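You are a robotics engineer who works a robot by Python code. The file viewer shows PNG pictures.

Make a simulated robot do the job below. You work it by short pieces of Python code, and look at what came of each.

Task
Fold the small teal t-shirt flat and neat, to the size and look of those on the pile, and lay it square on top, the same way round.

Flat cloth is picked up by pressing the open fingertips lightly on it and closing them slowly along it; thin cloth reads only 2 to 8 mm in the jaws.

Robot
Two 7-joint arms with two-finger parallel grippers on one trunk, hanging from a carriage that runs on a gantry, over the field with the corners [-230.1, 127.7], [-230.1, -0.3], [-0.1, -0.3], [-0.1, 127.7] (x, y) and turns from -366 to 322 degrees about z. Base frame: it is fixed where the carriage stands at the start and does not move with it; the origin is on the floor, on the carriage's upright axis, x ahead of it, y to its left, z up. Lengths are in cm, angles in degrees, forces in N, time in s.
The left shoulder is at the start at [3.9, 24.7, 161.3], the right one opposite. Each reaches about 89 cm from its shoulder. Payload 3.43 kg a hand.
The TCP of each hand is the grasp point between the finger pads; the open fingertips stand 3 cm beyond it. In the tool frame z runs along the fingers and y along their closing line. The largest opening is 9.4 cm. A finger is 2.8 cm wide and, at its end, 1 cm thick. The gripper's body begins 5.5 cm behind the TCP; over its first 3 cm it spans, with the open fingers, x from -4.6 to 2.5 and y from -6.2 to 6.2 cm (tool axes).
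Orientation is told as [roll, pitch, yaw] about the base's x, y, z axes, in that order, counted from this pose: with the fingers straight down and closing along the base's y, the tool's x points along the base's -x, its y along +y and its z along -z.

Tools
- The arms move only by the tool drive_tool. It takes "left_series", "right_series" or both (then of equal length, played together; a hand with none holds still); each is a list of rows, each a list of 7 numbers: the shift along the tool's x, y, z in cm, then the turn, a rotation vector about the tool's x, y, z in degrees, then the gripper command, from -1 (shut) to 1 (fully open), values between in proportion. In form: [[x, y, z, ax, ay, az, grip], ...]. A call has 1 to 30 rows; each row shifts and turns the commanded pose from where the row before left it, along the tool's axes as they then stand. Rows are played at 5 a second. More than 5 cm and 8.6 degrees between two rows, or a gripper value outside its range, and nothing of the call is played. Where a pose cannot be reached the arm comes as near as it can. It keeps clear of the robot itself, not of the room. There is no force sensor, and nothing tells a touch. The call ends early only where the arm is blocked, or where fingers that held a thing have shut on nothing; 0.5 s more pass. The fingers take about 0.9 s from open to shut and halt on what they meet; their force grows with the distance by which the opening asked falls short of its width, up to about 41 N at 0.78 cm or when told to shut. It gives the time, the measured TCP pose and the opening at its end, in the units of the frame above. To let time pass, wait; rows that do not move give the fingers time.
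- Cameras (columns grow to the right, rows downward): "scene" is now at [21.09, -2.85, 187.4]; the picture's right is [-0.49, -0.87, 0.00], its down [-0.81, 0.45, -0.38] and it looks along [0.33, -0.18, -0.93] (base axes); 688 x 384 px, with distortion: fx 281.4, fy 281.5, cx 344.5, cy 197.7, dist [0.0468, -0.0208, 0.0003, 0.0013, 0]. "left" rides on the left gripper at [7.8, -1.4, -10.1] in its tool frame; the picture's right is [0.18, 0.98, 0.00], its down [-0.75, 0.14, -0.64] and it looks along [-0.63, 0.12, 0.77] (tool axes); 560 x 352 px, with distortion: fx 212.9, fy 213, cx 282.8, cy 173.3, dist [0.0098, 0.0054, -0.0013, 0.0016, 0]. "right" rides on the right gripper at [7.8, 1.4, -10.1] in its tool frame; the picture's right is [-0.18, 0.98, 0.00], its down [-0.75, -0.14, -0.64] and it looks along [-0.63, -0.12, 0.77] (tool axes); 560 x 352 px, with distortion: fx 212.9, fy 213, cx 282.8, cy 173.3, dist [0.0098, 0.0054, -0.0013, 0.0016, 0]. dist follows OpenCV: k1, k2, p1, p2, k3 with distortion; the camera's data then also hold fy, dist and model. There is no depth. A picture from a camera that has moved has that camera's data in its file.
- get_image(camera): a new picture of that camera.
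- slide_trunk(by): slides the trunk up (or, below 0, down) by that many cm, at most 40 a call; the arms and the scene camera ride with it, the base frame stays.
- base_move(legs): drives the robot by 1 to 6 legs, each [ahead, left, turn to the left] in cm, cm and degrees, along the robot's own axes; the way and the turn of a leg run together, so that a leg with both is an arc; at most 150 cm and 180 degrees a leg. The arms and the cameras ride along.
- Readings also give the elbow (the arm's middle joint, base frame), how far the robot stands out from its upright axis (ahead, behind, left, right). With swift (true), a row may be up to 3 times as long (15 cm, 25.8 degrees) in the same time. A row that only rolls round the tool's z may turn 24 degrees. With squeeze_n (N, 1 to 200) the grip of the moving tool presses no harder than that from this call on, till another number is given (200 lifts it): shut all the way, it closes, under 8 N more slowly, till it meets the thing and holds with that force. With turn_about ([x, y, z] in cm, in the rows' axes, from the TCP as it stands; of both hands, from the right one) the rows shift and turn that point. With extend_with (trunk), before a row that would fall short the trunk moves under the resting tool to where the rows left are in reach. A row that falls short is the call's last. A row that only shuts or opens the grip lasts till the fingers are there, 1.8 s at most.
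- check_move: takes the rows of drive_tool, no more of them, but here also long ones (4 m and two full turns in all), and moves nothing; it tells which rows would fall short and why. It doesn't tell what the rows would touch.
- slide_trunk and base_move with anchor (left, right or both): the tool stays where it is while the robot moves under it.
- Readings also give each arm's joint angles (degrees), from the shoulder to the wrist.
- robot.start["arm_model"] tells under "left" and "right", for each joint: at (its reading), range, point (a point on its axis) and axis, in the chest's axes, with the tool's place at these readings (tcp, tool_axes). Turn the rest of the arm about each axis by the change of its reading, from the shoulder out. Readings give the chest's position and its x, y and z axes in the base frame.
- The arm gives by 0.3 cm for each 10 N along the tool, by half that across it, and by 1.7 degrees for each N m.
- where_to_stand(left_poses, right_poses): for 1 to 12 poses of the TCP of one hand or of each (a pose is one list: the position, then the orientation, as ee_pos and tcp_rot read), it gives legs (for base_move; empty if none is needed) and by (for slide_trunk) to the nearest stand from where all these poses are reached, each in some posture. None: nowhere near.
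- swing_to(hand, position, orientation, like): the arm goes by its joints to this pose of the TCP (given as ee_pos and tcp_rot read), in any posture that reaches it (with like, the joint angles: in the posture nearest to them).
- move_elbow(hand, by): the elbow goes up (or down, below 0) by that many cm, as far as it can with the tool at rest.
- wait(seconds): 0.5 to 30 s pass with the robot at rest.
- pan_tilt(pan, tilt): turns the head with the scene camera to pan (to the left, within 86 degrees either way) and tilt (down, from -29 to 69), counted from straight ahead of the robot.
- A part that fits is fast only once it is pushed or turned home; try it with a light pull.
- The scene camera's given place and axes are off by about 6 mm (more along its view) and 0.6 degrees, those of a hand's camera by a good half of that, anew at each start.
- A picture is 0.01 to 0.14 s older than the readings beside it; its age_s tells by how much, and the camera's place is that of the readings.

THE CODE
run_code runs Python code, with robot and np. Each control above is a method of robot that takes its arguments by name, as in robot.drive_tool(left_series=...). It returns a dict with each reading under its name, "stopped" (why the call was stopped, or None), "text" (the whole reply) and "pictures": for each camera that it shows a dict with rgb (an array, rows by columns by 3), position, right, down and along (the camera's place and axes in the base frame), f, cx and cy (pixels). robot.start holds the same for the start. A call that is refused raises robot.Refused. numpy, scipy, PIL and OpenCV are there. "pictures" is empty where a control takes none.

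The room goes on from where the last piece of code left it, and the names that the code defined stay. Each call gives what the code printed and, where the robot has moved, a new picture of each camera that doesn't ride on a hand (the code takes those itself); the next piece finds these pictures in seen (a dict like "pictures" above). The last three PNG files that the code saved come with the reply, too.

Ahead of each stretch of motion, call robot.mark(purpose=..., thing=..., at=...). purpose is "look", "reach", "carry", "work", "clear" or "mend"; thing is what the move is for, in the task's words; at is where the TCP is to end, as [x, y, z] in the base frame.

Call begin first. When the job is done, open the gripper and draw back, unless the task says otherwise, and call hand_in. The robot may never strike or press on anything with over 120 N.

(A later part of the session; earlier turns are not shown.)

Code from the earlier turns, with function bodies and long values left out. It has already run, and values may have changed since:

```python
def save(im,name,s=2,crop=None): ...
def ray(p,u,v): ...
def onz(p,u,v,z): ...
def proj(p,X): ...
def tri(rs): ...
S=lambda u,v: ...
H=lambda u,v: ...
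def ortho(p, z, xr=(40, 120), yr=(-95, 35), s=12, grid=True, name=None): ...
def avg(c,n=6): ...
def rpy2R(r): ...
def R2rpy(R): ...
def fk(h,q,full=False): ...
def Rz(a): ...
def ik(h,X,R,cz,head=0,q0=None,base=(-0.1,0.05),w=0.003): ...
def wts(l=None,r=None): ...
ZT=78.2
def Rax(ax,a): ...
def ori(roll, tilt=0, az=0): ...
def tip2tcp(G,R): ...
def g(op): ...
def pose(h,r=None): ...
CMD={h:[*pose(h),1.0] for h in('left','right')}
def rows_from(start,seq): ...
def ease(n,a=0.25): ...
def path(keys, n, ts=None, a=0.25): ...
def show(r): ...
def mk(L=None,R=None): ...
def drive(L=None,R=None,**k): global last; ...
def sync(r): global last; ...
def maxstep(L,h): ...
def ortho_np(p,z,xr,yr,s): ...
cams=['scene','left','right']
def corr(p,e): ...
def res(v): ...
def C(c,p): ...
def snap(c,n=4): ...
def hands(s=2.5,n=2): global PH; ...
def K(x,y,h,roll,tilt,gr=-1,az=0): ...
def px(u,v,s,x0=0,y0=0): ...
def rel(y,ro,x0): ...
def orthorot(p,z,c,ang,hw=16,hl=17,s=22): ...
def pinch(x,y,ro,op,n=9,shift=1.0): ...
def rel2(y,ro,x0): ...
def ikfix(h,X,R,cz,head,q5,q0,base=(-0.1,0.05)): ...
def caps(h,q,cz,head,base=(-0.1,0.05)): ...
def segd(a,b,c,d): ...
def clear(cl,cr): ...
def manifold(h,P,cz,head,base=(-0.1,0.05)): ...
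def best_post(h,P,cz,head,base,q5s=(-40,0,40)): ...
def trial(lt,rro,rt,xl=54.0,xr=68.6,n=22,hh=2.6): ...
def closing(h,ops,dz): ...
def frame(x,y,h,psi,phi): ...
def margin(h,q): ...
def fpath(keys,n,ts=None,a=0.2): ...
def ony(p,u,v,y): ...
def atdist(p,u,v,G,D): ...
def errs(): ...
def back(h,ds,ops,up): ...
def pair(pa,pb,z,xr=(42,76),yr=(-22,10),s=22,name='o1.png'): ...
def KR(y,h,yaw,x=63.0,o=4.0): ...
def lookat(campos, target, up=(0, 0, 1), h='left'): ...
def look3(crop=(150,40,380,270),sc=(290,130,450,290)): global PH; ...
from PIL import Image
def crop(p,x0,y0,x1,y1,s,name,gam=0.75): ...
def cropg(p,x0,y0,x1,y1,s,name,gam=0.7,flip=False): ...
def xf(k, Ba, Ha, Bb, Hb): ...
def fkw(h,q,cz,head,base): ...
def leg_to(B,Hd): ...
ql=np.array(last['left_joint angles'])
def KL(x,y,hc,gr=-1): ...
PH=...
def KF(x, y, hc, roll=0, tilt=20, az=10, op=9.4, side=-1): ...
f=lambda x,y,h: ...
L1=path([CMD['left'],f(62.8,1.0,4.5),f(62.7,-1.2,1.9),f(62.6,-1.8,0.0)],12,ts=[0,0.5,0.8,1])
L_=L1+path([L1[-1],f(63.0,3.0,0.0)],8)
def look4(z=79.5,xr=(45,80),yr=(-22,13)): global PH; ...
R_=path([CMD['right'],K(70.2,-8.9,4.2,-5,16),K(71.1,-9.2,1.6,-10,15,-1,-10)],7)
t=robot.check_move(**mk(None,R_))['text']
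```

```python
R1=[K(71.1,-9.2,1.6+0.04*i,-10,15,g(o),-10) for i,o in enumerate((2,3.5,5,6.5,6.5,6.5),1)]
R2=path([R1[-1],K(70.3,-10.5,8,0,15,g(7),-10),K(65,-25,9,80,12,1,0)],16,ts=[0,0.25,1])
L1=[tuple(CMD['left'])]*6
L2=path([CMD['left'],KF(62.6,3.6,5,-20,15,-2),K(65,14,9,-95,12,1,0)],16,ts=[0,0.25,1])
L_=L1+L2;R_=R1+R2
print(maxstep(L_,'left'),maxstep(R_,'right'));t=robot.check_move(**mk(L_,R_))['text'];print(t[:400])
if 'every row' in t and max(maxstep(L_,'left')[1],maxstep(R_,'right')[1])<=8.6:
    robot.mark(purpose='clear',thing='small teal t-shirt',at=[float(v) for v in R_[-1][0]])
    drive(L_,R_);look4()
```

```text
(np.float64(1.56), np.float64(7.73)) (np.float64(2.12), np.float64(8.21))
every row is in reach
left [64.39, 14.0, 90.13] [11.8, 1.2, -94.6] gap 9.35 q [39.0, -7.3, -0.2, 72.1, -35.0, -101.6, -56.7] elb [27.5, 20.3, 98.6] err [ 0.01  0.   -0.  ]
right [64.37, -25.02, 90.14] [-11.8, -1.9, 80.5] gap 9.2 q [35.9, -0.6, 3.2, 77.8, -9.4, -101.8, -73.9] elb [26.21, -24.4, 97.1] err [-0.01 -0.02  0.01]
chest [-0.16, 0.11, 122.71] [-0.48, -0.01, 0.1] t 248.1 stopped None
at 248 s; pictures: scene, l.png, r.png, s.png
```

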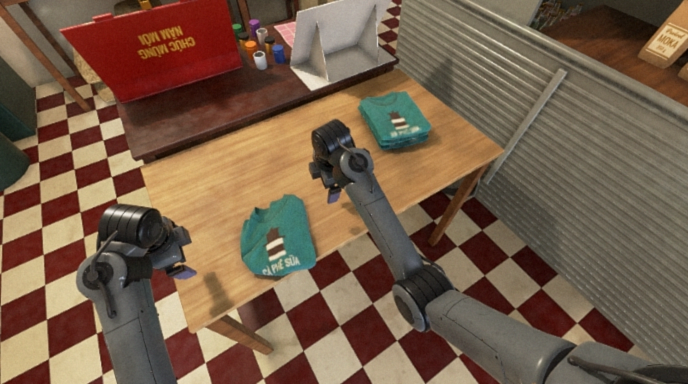

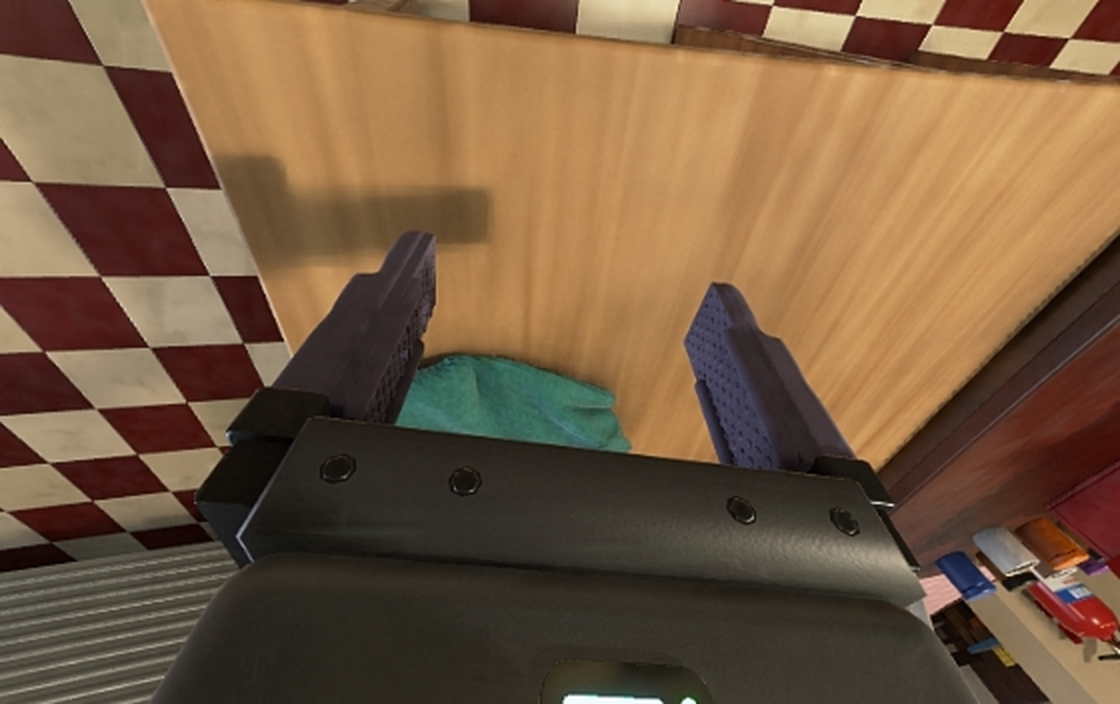

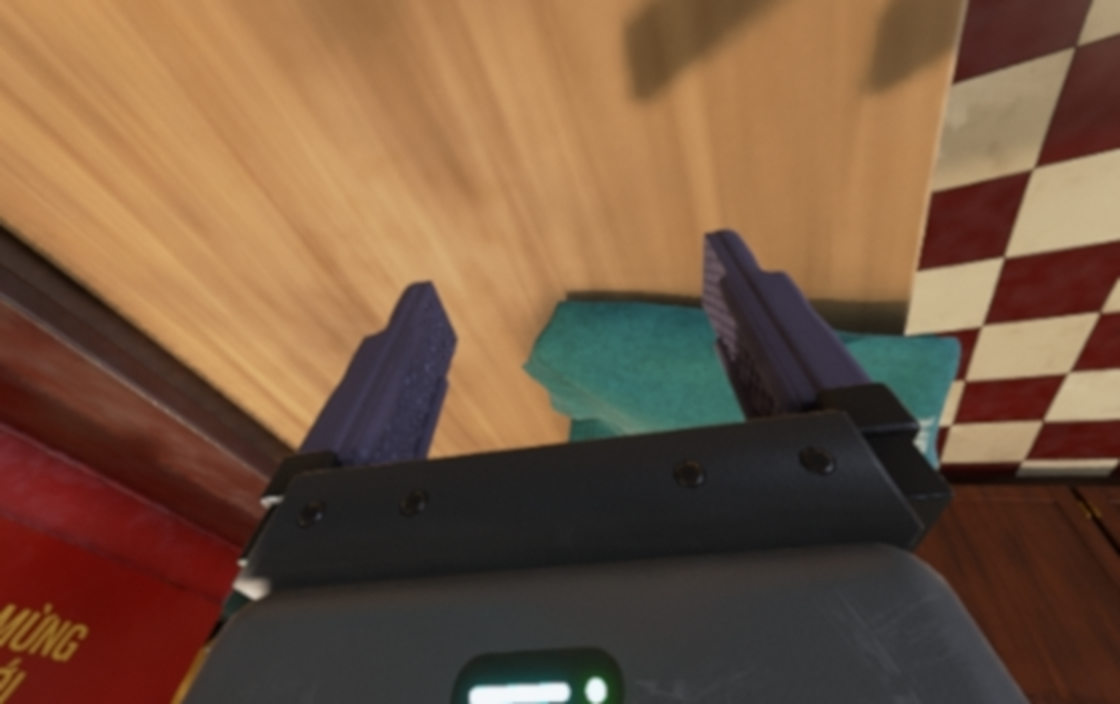

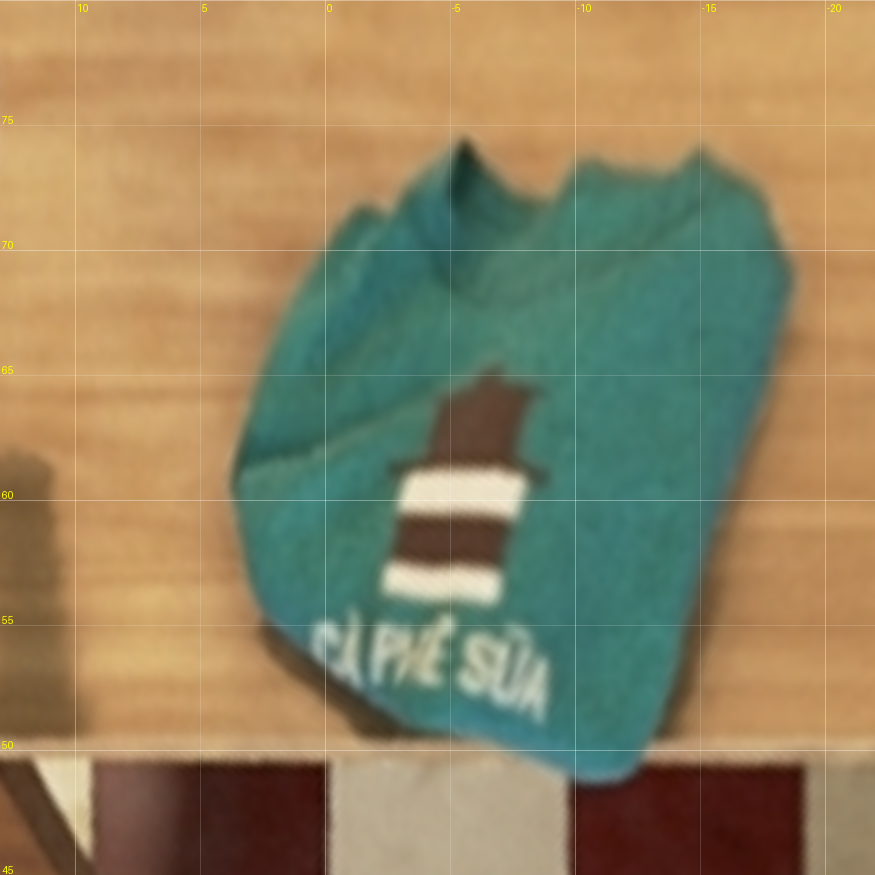

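```python
L_=path([CMD['left'],K(64,2.5,10,-100,12,1,0)],7);R_=path([CMD['right'],K(62,-14.5,10,76,12,1,0)],7)
print(maxstep(L_,'left'),maxstep(R_,'right'));t=robot.check_move(**mk(L_,R_))['text'];print(t[:400])
if 'every row' in t:
    robot.mark(purpose='mend',thing='side edges of the small teal t-shirt',at=[float(v) for v in L_[-1][0]])
    drive(L_,R_);look4()
    save(PH['left']['rgb'],'l.png',4,(110,40,430,250))
```

```text
(np.float64(2.01), np.float64(0.87)) (np.float64(1.9), np.float64(0.69))
every row is in reach
left [63.38, 2.47, 91.19] [11.9, 1.9, -99.9] gap 9.35 q [42.4, -13.3, -11.2, 66.2, -32.4, -100.2, -51.5] elb [28.3, 16.3, 100.5] err [ 0.   -0.03  0.06]
right [61.33, -14.54, 91.12] [-11.5, -2.7, 76.2] gap 9.2 q [32.7, -4.9, -9.0, 84.2, -5.2, -105.7, -60.9] elb [24.6, -21.2, 96.0] err [-0.05 -0.04 -0.01]
chest [-0.17, 0.1, 122.71] [-0.48, -0.01, 0.1] t 250.0 stopped None
at 250 s; pictures: scene, r.png, s.png, l.png
```

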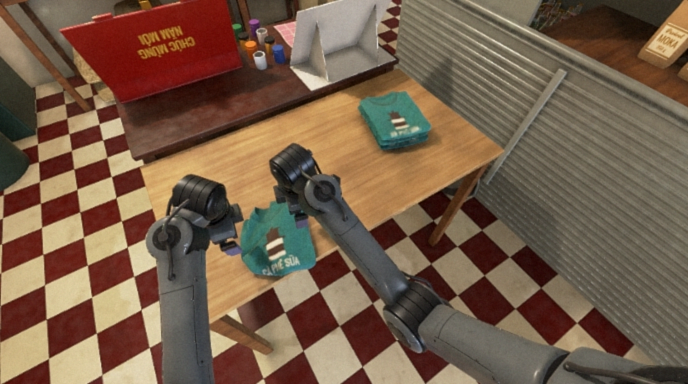

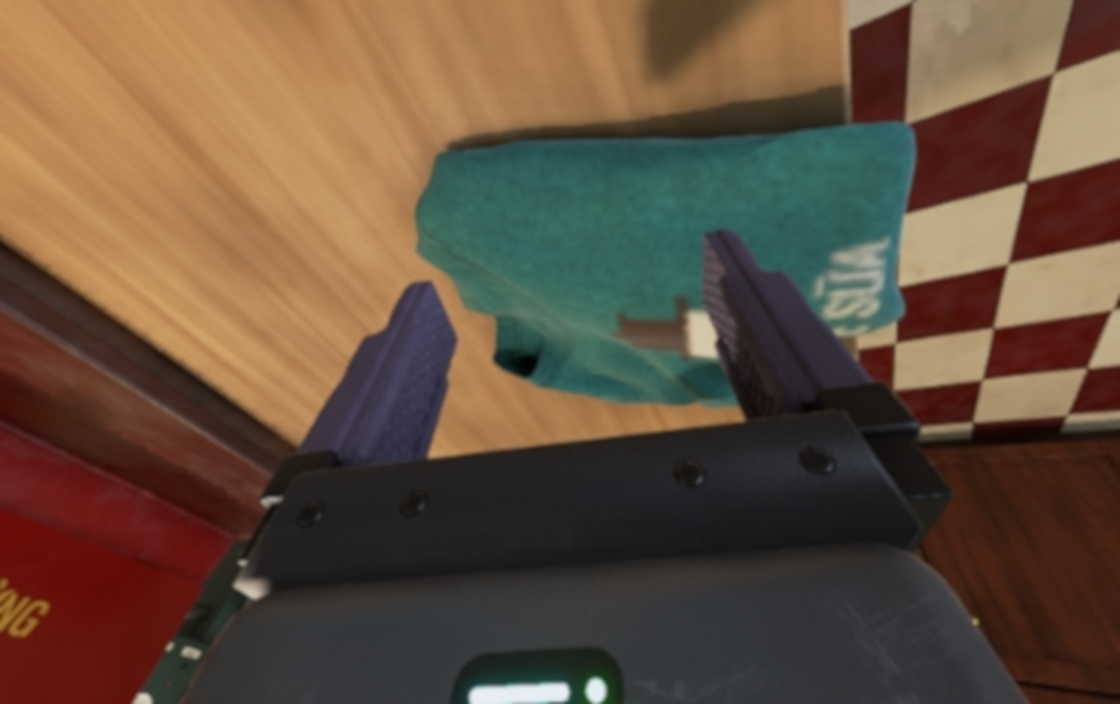

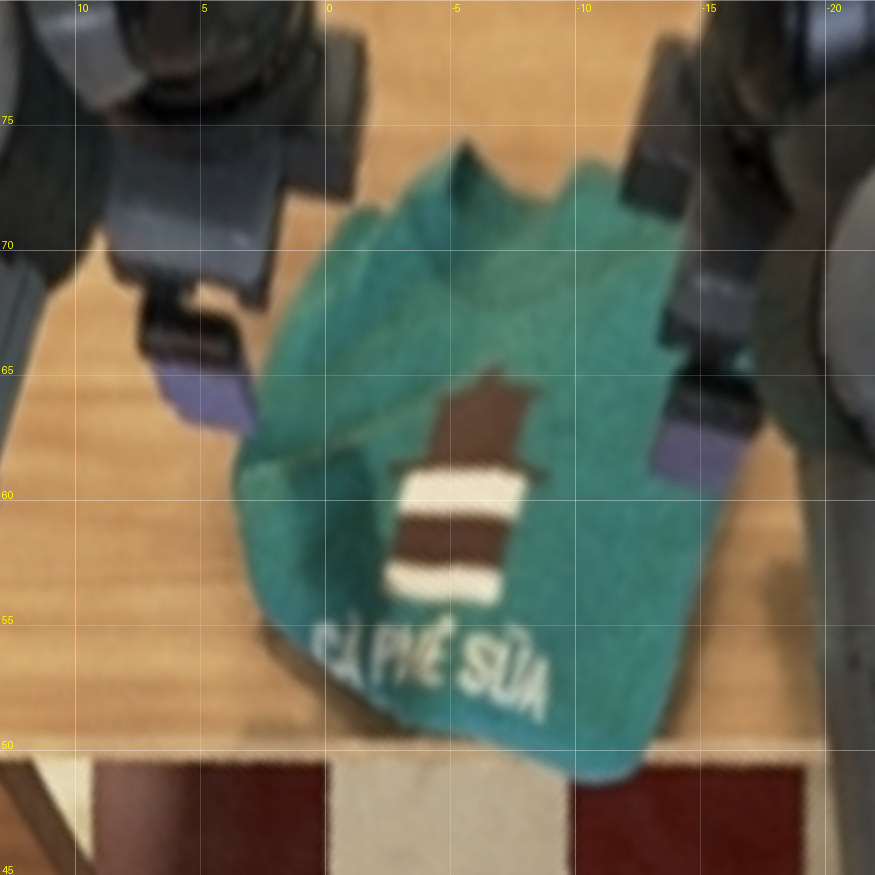

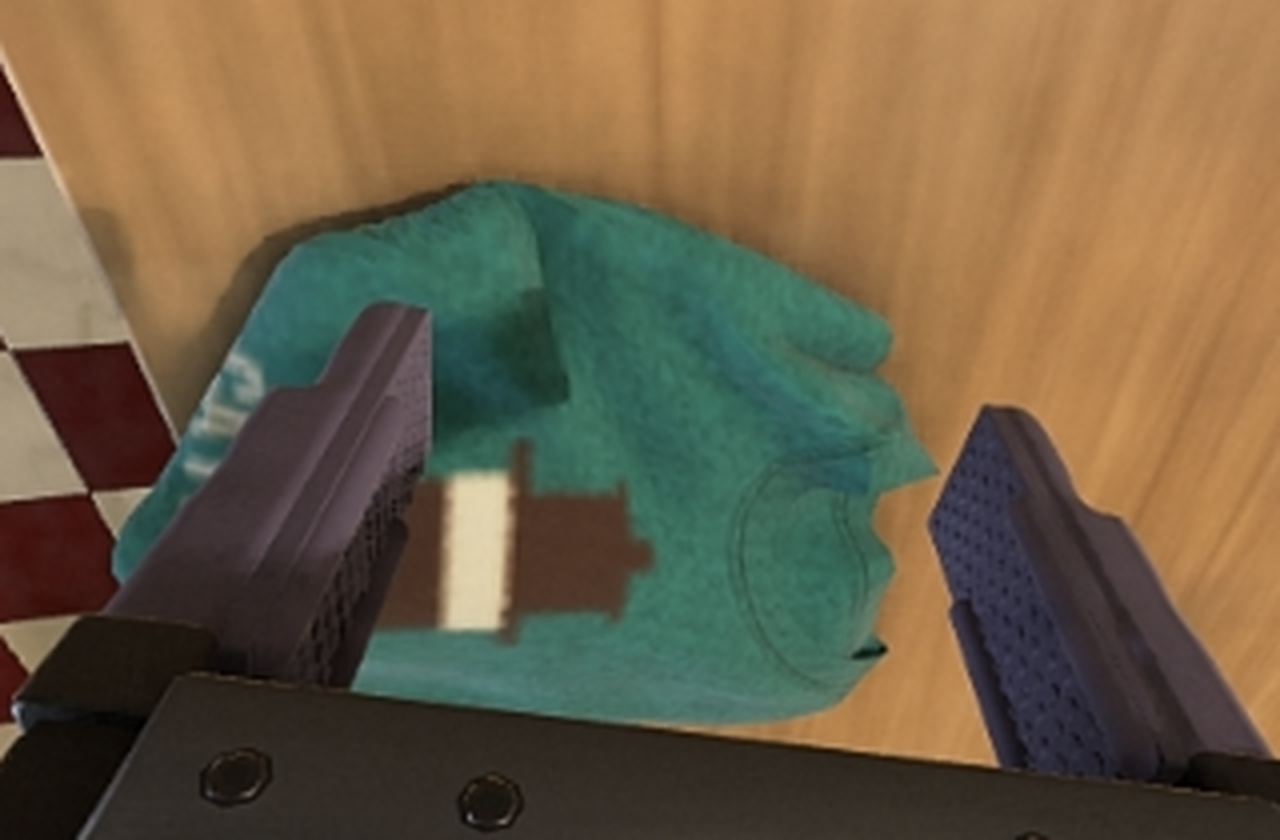

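```python
def sray(u,v,z=79.5,x0=80,y0=13,s=25):
    P=np.array([x0-v/s,y0-u/s,z]);o=np.array(PH['scene']['position']);d=P-o;return o,d/np.linalg.norm(d)
lray=lambda u,v: ray(PH['left'],110+u/4-0.375,40+v/4-0.375)
rray=lambda u,v: ray(PH['right'],u/2-0.25,v/2-0.25)
for n,rs in {'band far-left':[lray(513,472),sray(403,470)],'band far-right':[lray(503,632),sray(528,468)],'band near-left':[lray(445,475),sray(395,510)],
 'collar tip L':[lray(938,472),sray(465,140)],'shoulder L':[lray(890,335),sray(365,205)],'pin':[lray(495,182),sray(233,480)],'fold L':[lray(295,247),sray(265,620)],
 'top of cup':[lray(655,555),sray(493,367)],'collar tip R':[lray(886,652),sray(700,147)],'C':[lray(240,355),sray(318,630)],
 'fold R':[rray(910,128),sray(635,775)],'shoulder R':[rray(438,155),sray(793,275)],'A':[rray(888,240),sray(545,718)],'band R':[rray(688,310),sray(528,468)]}.items():
    X,e=tri(rs);print(n,X.round(1),e)
ims=[ortho(PH[c],81.0,(45,78),(-22,8),14) for c in('left','scene','right')]
I=Image.new('RGB',(ims[0].width*3,ims[0].height))
for i,m in enumerate(ims): I.paste(m,(i*m.width,0))
I.save('s.png')
```

```text
band far-left [60.3 -3.2 81.2] [0.07, 0.07]
band far-right [59.5 -7.9 82.7] [0.06, 0.06]
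band near-left [58.6 -2.8 81.5] [0.04, 0.04]
collar tip L [73.7 -5.6 80.6] [0.06, 0.06]
shoulder L [72.2 -1.6 78.8] [0.07, 0.07]
pin [61.   3.8 79.1] [0.04, 0.04]
fold L [55.8  2.4 78.4] [0.12, 0.12]
top of cup [64.2 -6.7 81.5] [0.06, 0.06]
collar tip R [ 73.7 -14.9  80. ] [0.02, 0.02]
C [54.4  0.3 80.2] [0.12, 0.12]
fold R [ 49.2 -12.3  79.4] [0.15, 0.15]
shoulder R [ 69.6 -18.9  78.7] [0.06, 0.06]
A [50.5 -8.6 81.6] [0.04, 0.04]
band R [59.3 -8.  82.7] [0.17, 0.17]
at 250 s; pictures: s.png
```

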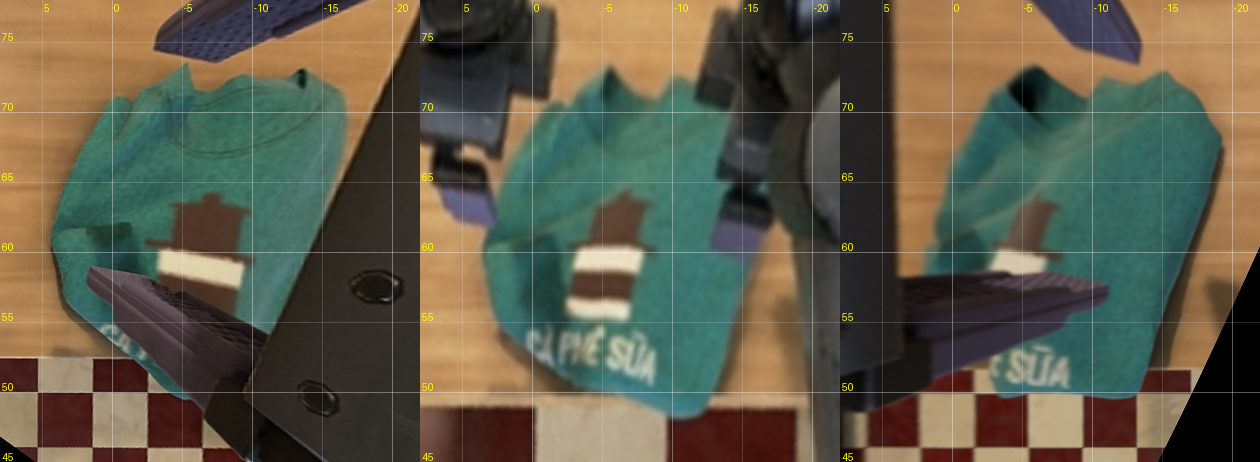

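```python
a=ortho(PH['left'],78.8,(60,77),(-9,7),40);b=ortho(PH['right'],78.8,(60,77),(-24,-8),40)
def KP(x,y,hc,roll,tilt,az,gr):
    # lowest (rear) corner line of both fingertips at height hc, tip centre over (x,y)
    return K(x,y,hc+1.4*np.sin(np.radians(abs(tilt))),roll,tilt,gr,az)
pL=(69.3,-0.65,-32,15);pR=(67.6,-17.1,-18,13)
from PIL import ImageDraw
def drawf(I,p,op,xr,yr,s):
    d=ImageDraw.Draw(I);x,y,ro,_=p;u=np.array([np.cos(np.radians(ro)),np.sin(np.radians(ro))]);v=np.array([-u[1],u[0]])
    for sg in(-1,1):
        P=[np.array([x,y])+u*a_+v*sg*(op/2+b_) for a_,b_ in((-1.4,0),(1.4,0),(1.4,1),(-1.4,1))]
        d.polygon([((yr[1]-q[1])*s,(xr[1]-q[0])*s) for q in P],outline=(255,0,0))
drawf(a,pL,3.2,(60,77),(-9,7),40);drawf(b,pR,3.6,(60,77),(-24,-8),40)
I=Image.new('RGB',(a.width*2,a.height));I.paste(a,(0,0));I.paste(b,(a.width,0));I.save('s.png')
fl=lambda h,gr: KP(pL[0],pL[1],h,pL[2],pL[3],pL[2],gr);fr=lambda h,gr: KP(pR[0],pR[1],h,pR[2],pR[3],pR[2],gr)
L_=path([CMD['left'],fl(4,g(3.2)),fl(-0.1,g(3.2))],18,ts=[0,0.8,1]);R_=path([CMD['right'],fr(4,g(3.6)),fr(-0.1,g(3.6))],18,ts=[0,0.8,1])
print(maxstep(L_,'left'),maxstep(R_,'right'));print(robot.check_move(**mk(L_,R_))['text'][:500])
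```

```text
(np.float64(1.25), np.float64(5.96)) (np.float64(1.25), np.float64(8.06))
every row is in reach
at 250 s; pictures: scene, s.png
```

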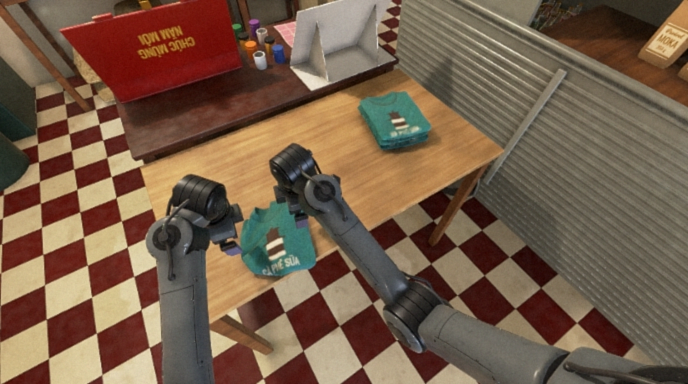

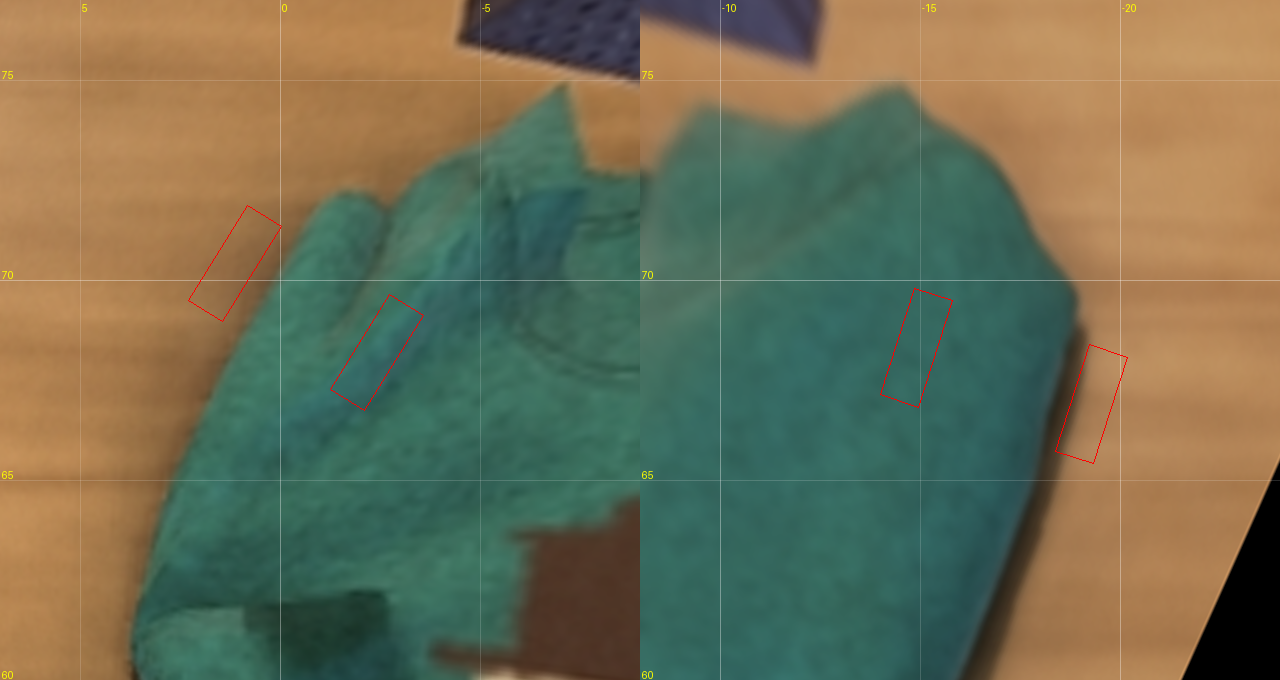

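```python
pL=(69.8,-0.45,-32,15);pR=(68.0,-17.35,-18,13)
L_=path([CMD['left'],fl(2.5,g(3.2))],17);R_=path([CMD['right'],fr(3.0,g(3.6))],17)
print(maxstep(L_,'left'),maxstep(R_,'right'));t=robot.check_move(**mk(L_,R_))['text'];print(t[:500])
if 'every row' in t:
    robot.mark(purpose='reach',thing='shoulders of the small teal t-shirt',at=[float(v) for v in fr(-0.1,0)[0]])
    drive(L_,R_);look4()
```

```text
(np.float64(0.7), np.float64(5.04)) (np.float64(0.68), np.float64(6.82))
every row is in reach
left [69.07, -0.1, 84.0] [0.2, -15.2, -31.9] gap 3.23 q [50.1, -17.1, -9.1, 39.6, 1.8, -76.9, -15.1] elb [30.6, 14.2, 104.4] err [-0.07 -0.06  0.04]
right [67.29, -17.2, 84.46] [0.1, -13.2, -17.9] gap 3.61 q [42.2, -5.7, -15.0, 57.4, 37.7, -88.0, -4.4] elb [28.6, -20.4, 99.8] err [-0.07 -0.06  0.02]
chest [-0.17, 0.09, 122.69] [-0.48, -0.01, 0.1] t 253.9 stopped None
at 254 s; pictures: scene, l.png, r.png, s.png
```

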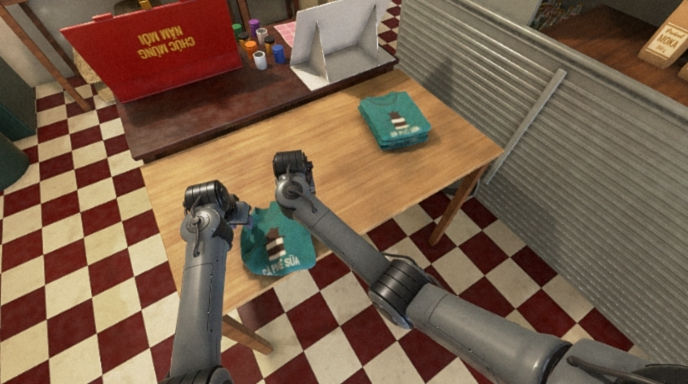

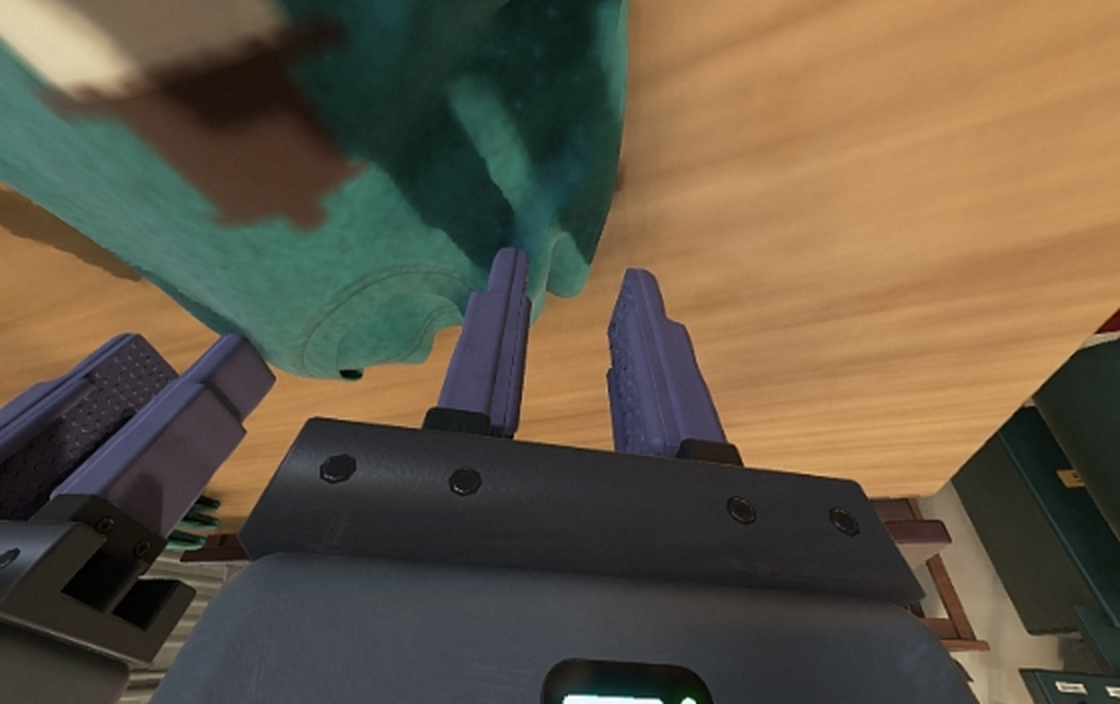

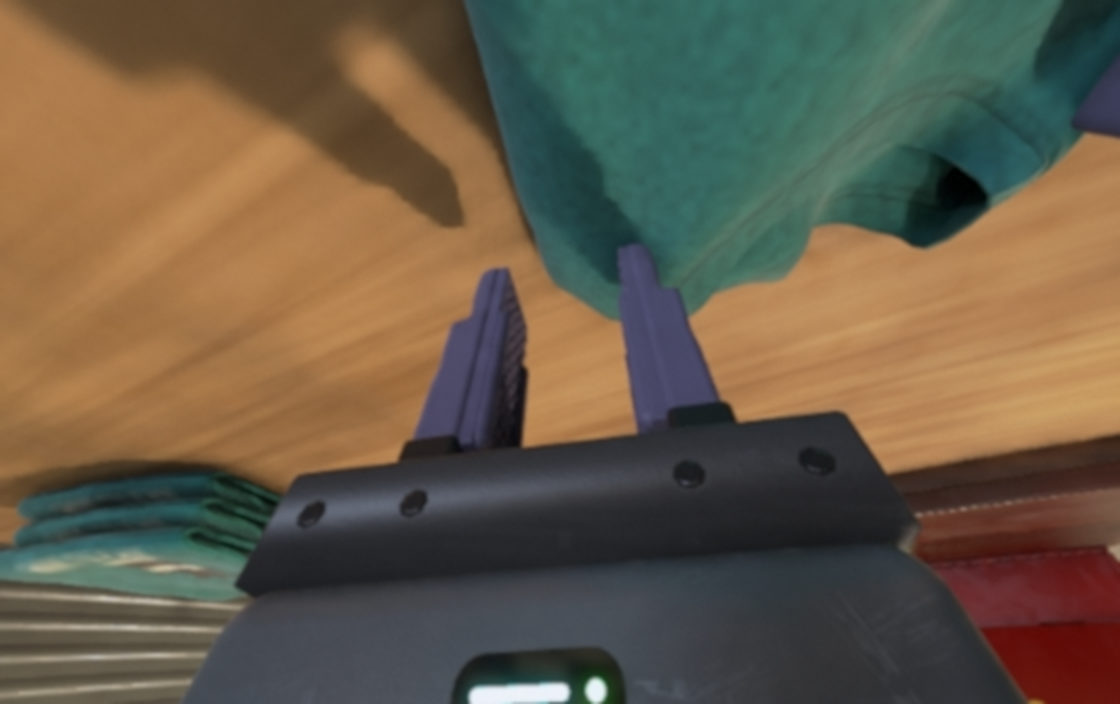

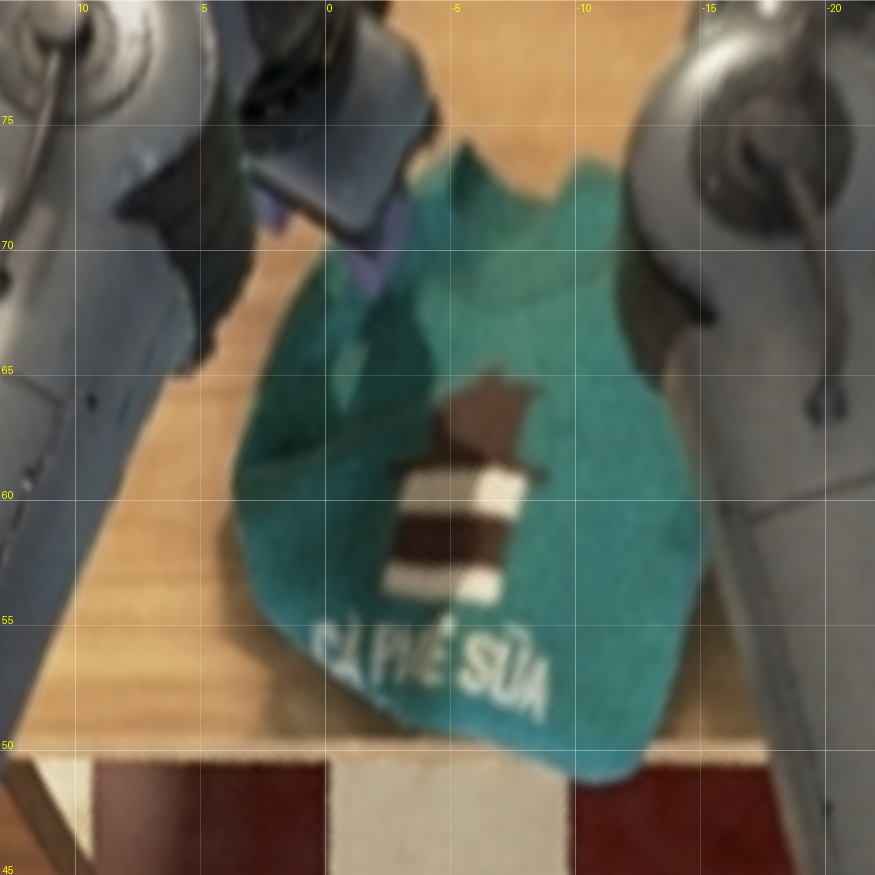

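```python
L_=path([CMD['left'],fl(-0.05,g(3.2))],4);R_=path([CMD['right'],fr(-0.05,g(3.6))],4)
robot.mark(purpose='reach',thing='shoulders of the small teal t-shirt',at=[float(v) for v in R_[-1][0]])
drive(L_,R_)
ops=[2.7,2.2,1.7,1.2,0.6,0,0,0]
drive(closing('left',ops,0.0),closing('right',[3.0,2.4,1.8,1.2,0.6,0,0,0],0.0));look4()
```

```text
left [69.27, -0.06, 81.68] [0.2, -15.2, -32.0] gap 3.27 q [51.4, -17.1, -8.4, 33.6, 1.4, -72.1, -15.0] elb [31.0, 14.2, 105.0] err [ 0.13 -0.02  0.27]
right [67.53, -17.15, 82.01] [0.7, -13.3, -17.9] gap 3.61 q [41.6, -7.2, -11.7, 54.1, 35.4, -83.2, -4.2] elb [28.3, -19.7, 99.7] err [ 0.17 -0.01  0.62]
chest [-0.1, 0.1, 122.73] [-0.49, -0.01, 0.1] t 254.9 stopped None
left [69.28, -0.17, 81.68] [-0.1, -14.9, -32.0] gap 0.42 q [51.9, -17.3, -8.2, 32.8, 1.3, -72.2, -15.0] elb [31.1, 14.2, 105.2] err [ 0.11 -0.13  0.27]
right [67.63, -17.0, 81.88] [0.4, -13.2, -17.9] gap 0.65 q [41.9, -7.4, -11.9, 53.4, 35.4, -83.0, -3.8] elb [28.4, -19.6, 99.8] err [0.24 0.14 0.49]
chest [-0.07, 0.11, 122.69] [-0.48, -0.01, 0.1] t 263.7 stopped None
at 266 s; pictures: scene, l.png, r.png, s.png
```

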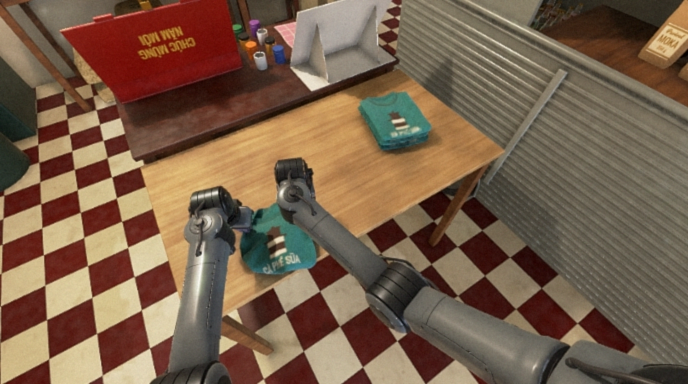

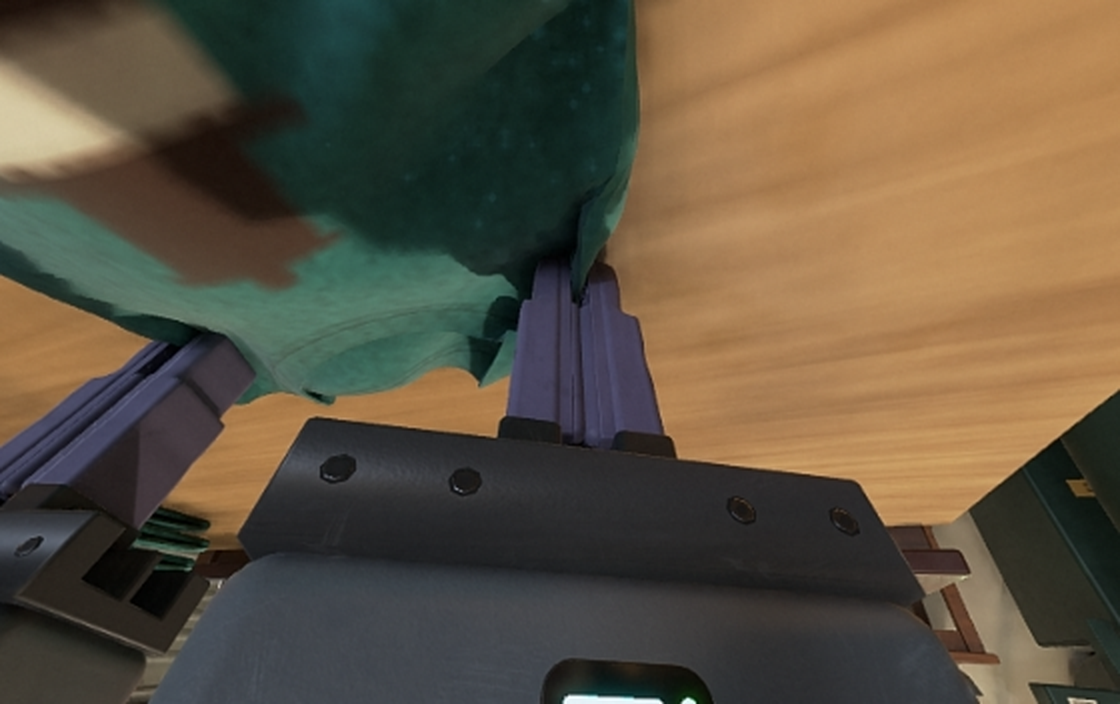

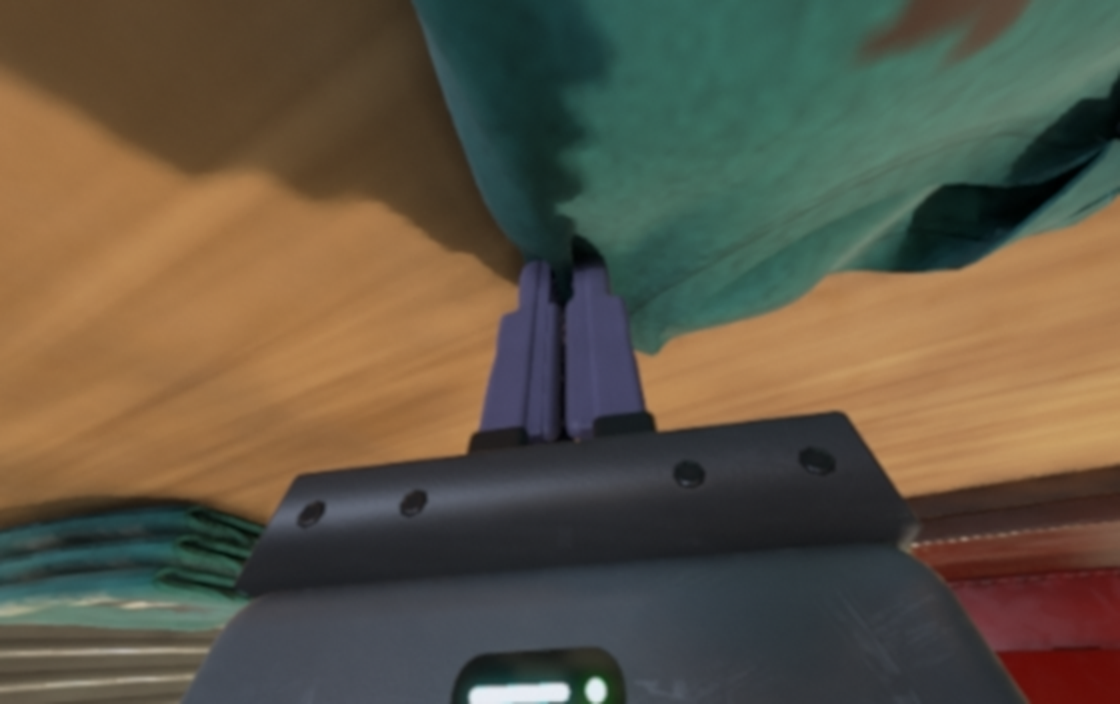

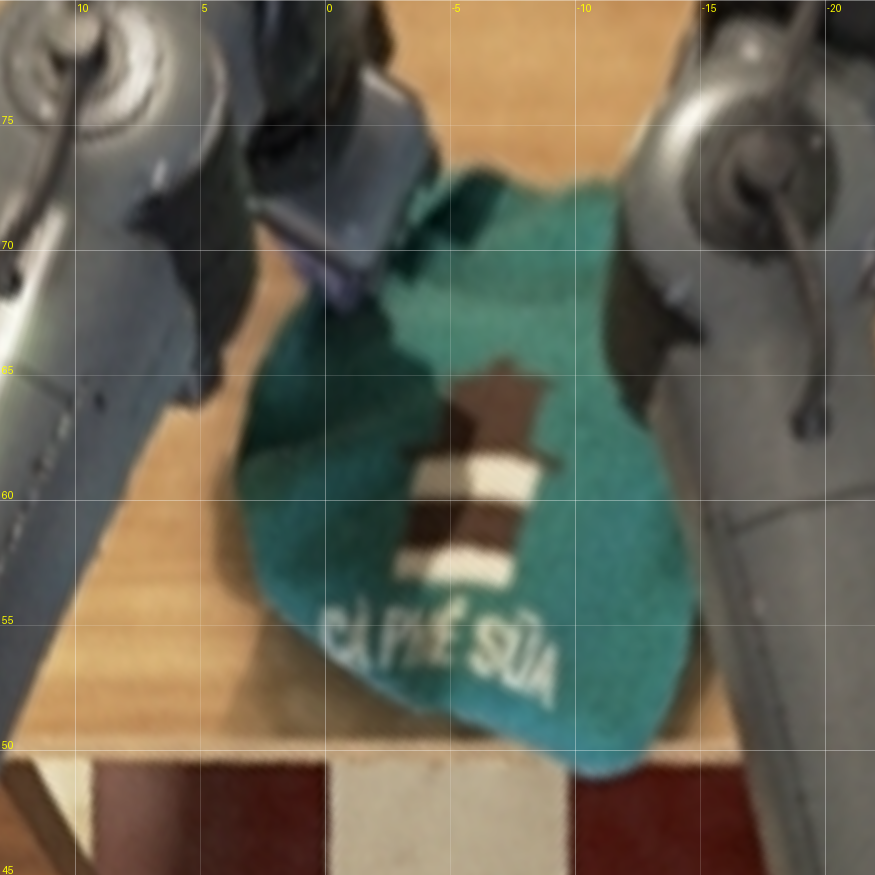

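```python
yc=-4.0;hw=8.6
L_=path([CMD['left'],K(70.5,1.0,7,-18,28,-1,-18),K(72,yc+hw,22,0,50,-1,0)],12,ts=[0,0.35,1])
R_=path([CMD['right'],K(69.3,-16.1,7,-10,27,-1,-10),K(72,yc-hw,22,0,50,-1,0)],12,ts=[0,0.35,1])
print([round(float(np.linalg.norm((a[0]+3*a[1][:,2])-(b[0]+3*b[1][:,2]))),1) for a,b in zip(L_,R_)])
print(maxstep(L_,'left'),maxstep(R_,'right'));t=robot.check_move(**mk(L_,R_))['text'];print(t[:500])
def look5(sc=(170,130,370,310)):
    global PH
    PH={c:snap(c,3) for c in cams}
    save(PH['left']['rgb'],'l.png',2);save(PH['right']['rgb'],'r.png',2);save(PH['scene']['rgb'],'s.png',5,sc)
if 'every row' in t:
    robot.mark(purpose='mend',thing='small teal t-shirt',at=[float(v) for v in R_[-1][0]])
    drive(L_,R_);look5()
```

```text
[17.0, 17.0, 17.1, 17.1, 17.2, 17.2, 17.2, 17.2, 17.2, 17.2, 17.2, 17.2]
(np.float64(2.37), np.float64(5.61)) (np.float64(2.39), np.float64(4.74))
every row is in reach
left [69.58, 4.54, 102.17] [-0.1, -49.8, -0.1] gap 0.42 q [41.1, -2.7, -34.7, 83.7, 31.2, -76.1, 3.8] elb [28.0, 21.3, 98.9] err [-0.12 -0.06  0.04]
right [69.67, -12.63, 102.12] [0.1, -50.0, -0.1] gap 0.38 q [35.5, -3.5, -21.2, 89.6, 33.1, -74.8, -12.3] elb [25.8, -21.4, 96.9] err [-0.03 -0.03 -0.01]
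chest [-0.19, 0.1, 122.7] [-0.48, -0.01, 0.1] t 268.7 stopped None
at 270 s; pictures: scene, l.png, r.png, s.png
```

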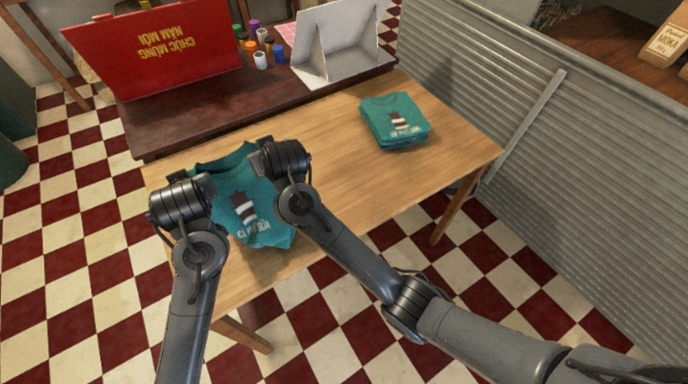

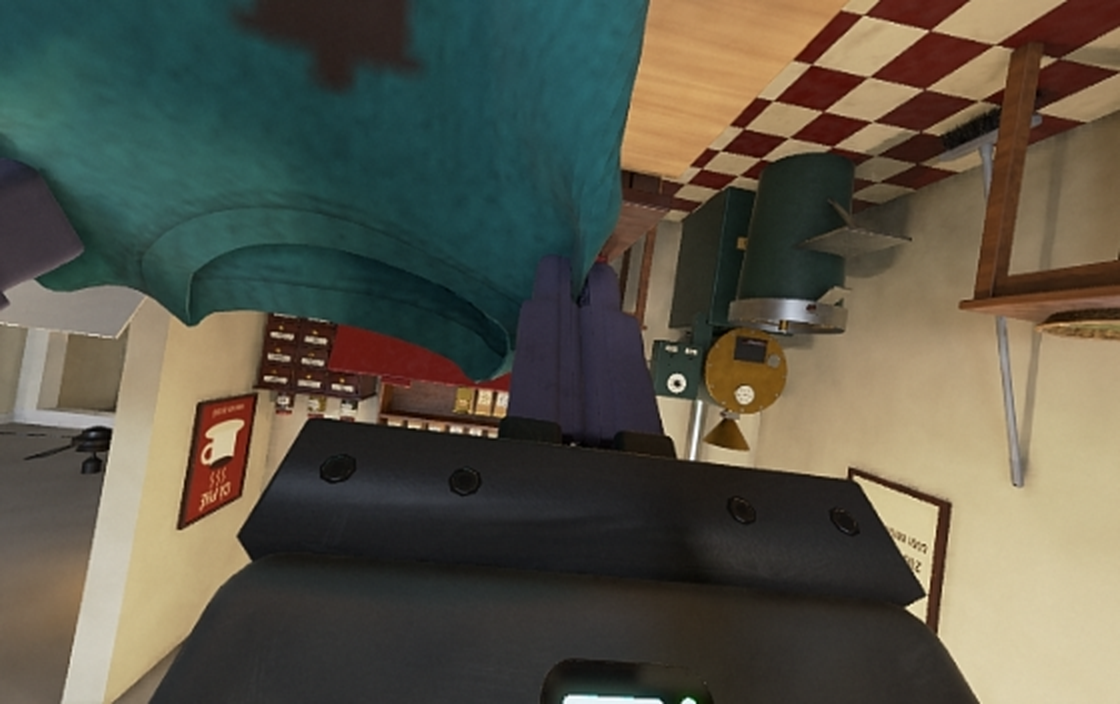

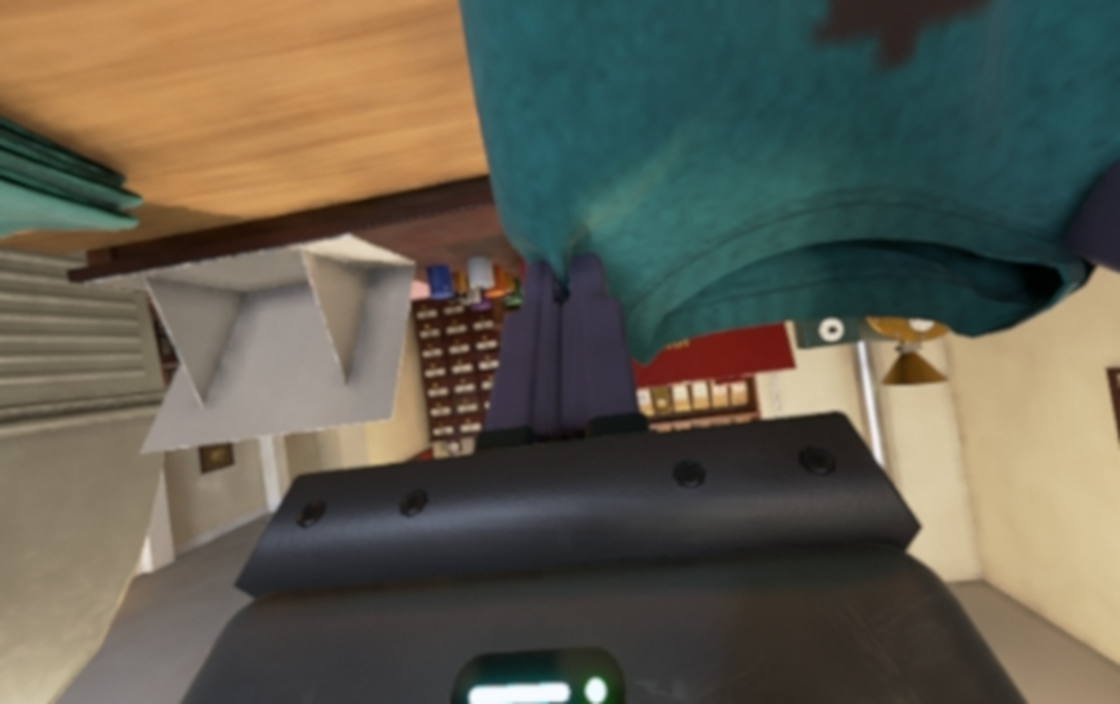

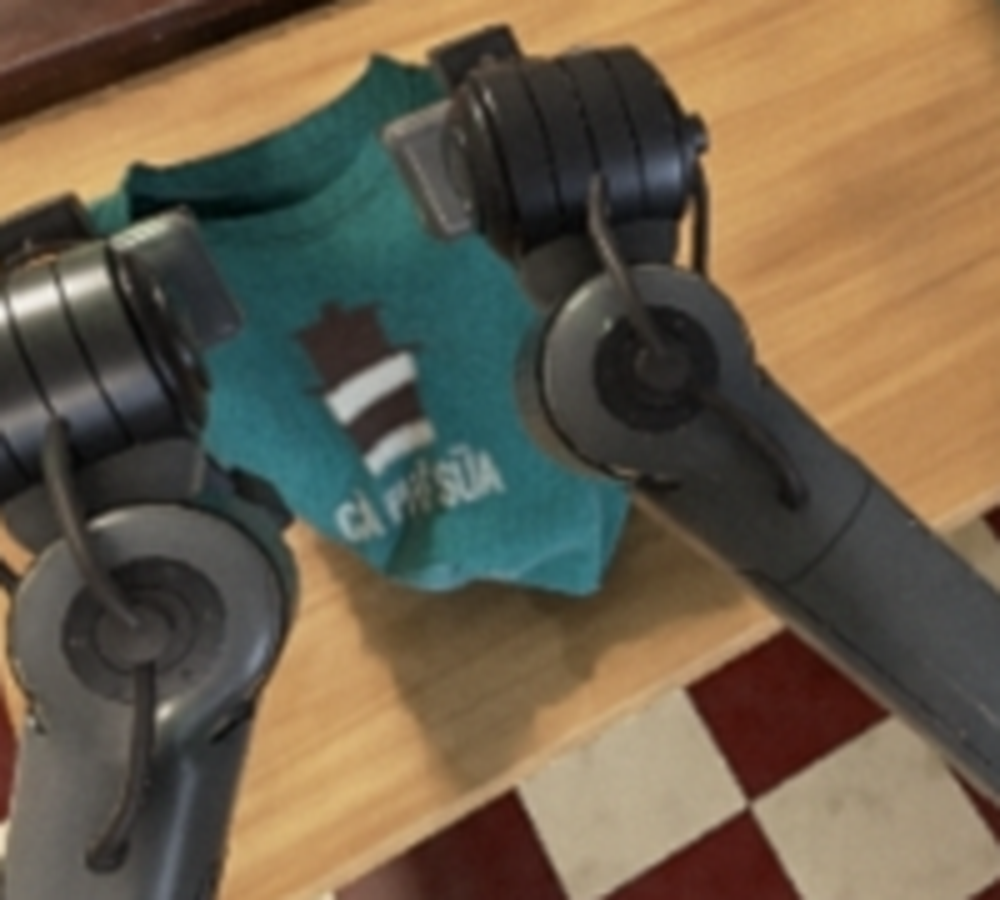

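```python
L_=path([CMD['left'],K(79,yc+hw,38,0,72,-1,0),K(87,yc+hw,51,0,88,-1,0)],16)
R_=path([CMD['right'],K(79,yc-hw,38,0,72,-1,0),K(87,yc-hw,51,0,88,-1,0)],16)
print(maxstep(L_,'left'),maxstep(R_,'right'));t=robot.check_move(**mk(L_,R_))['text'];print(t[:500])
if 'every row' in t:
    robot.mark(purpose='mend',thing='small teal t-shirt',at=[float(v) for v in R_[-1][0]])
    drive(L_,R_);look5((60,0,360,260))
```

```text
(np.float64(2.58), np.float64(3.4)) (np.float64(2.58), np.float64(3.4))
every row is in reach
left [83.98, 4.61, 129.28] [-1.5, -87.9, 1.1] gap 0.42 q [69.5, -8.7, -27.0, 54.5, 20.5, -39.6, 10.4] elb [36.0, 18.1, 113.6] err [-0.02  0.01 -0.02]
right [83.87, -12.64, 129.3] [4.4, -88.0, -4.3] gap 0.38 q [63.7, -9.3, -9.6, 63.2, 15.7, -39.2, -4.9] elb [35.1, -18.6, 110.7] err [-0.13 -0.04 -0.  ]
chest [-0.18, 0.11, 122.7] [-0.48, -0.01, 0.1] t 273.5 stopped None
at 276 s; pictures: scene, l.png, r.png, s.png
```

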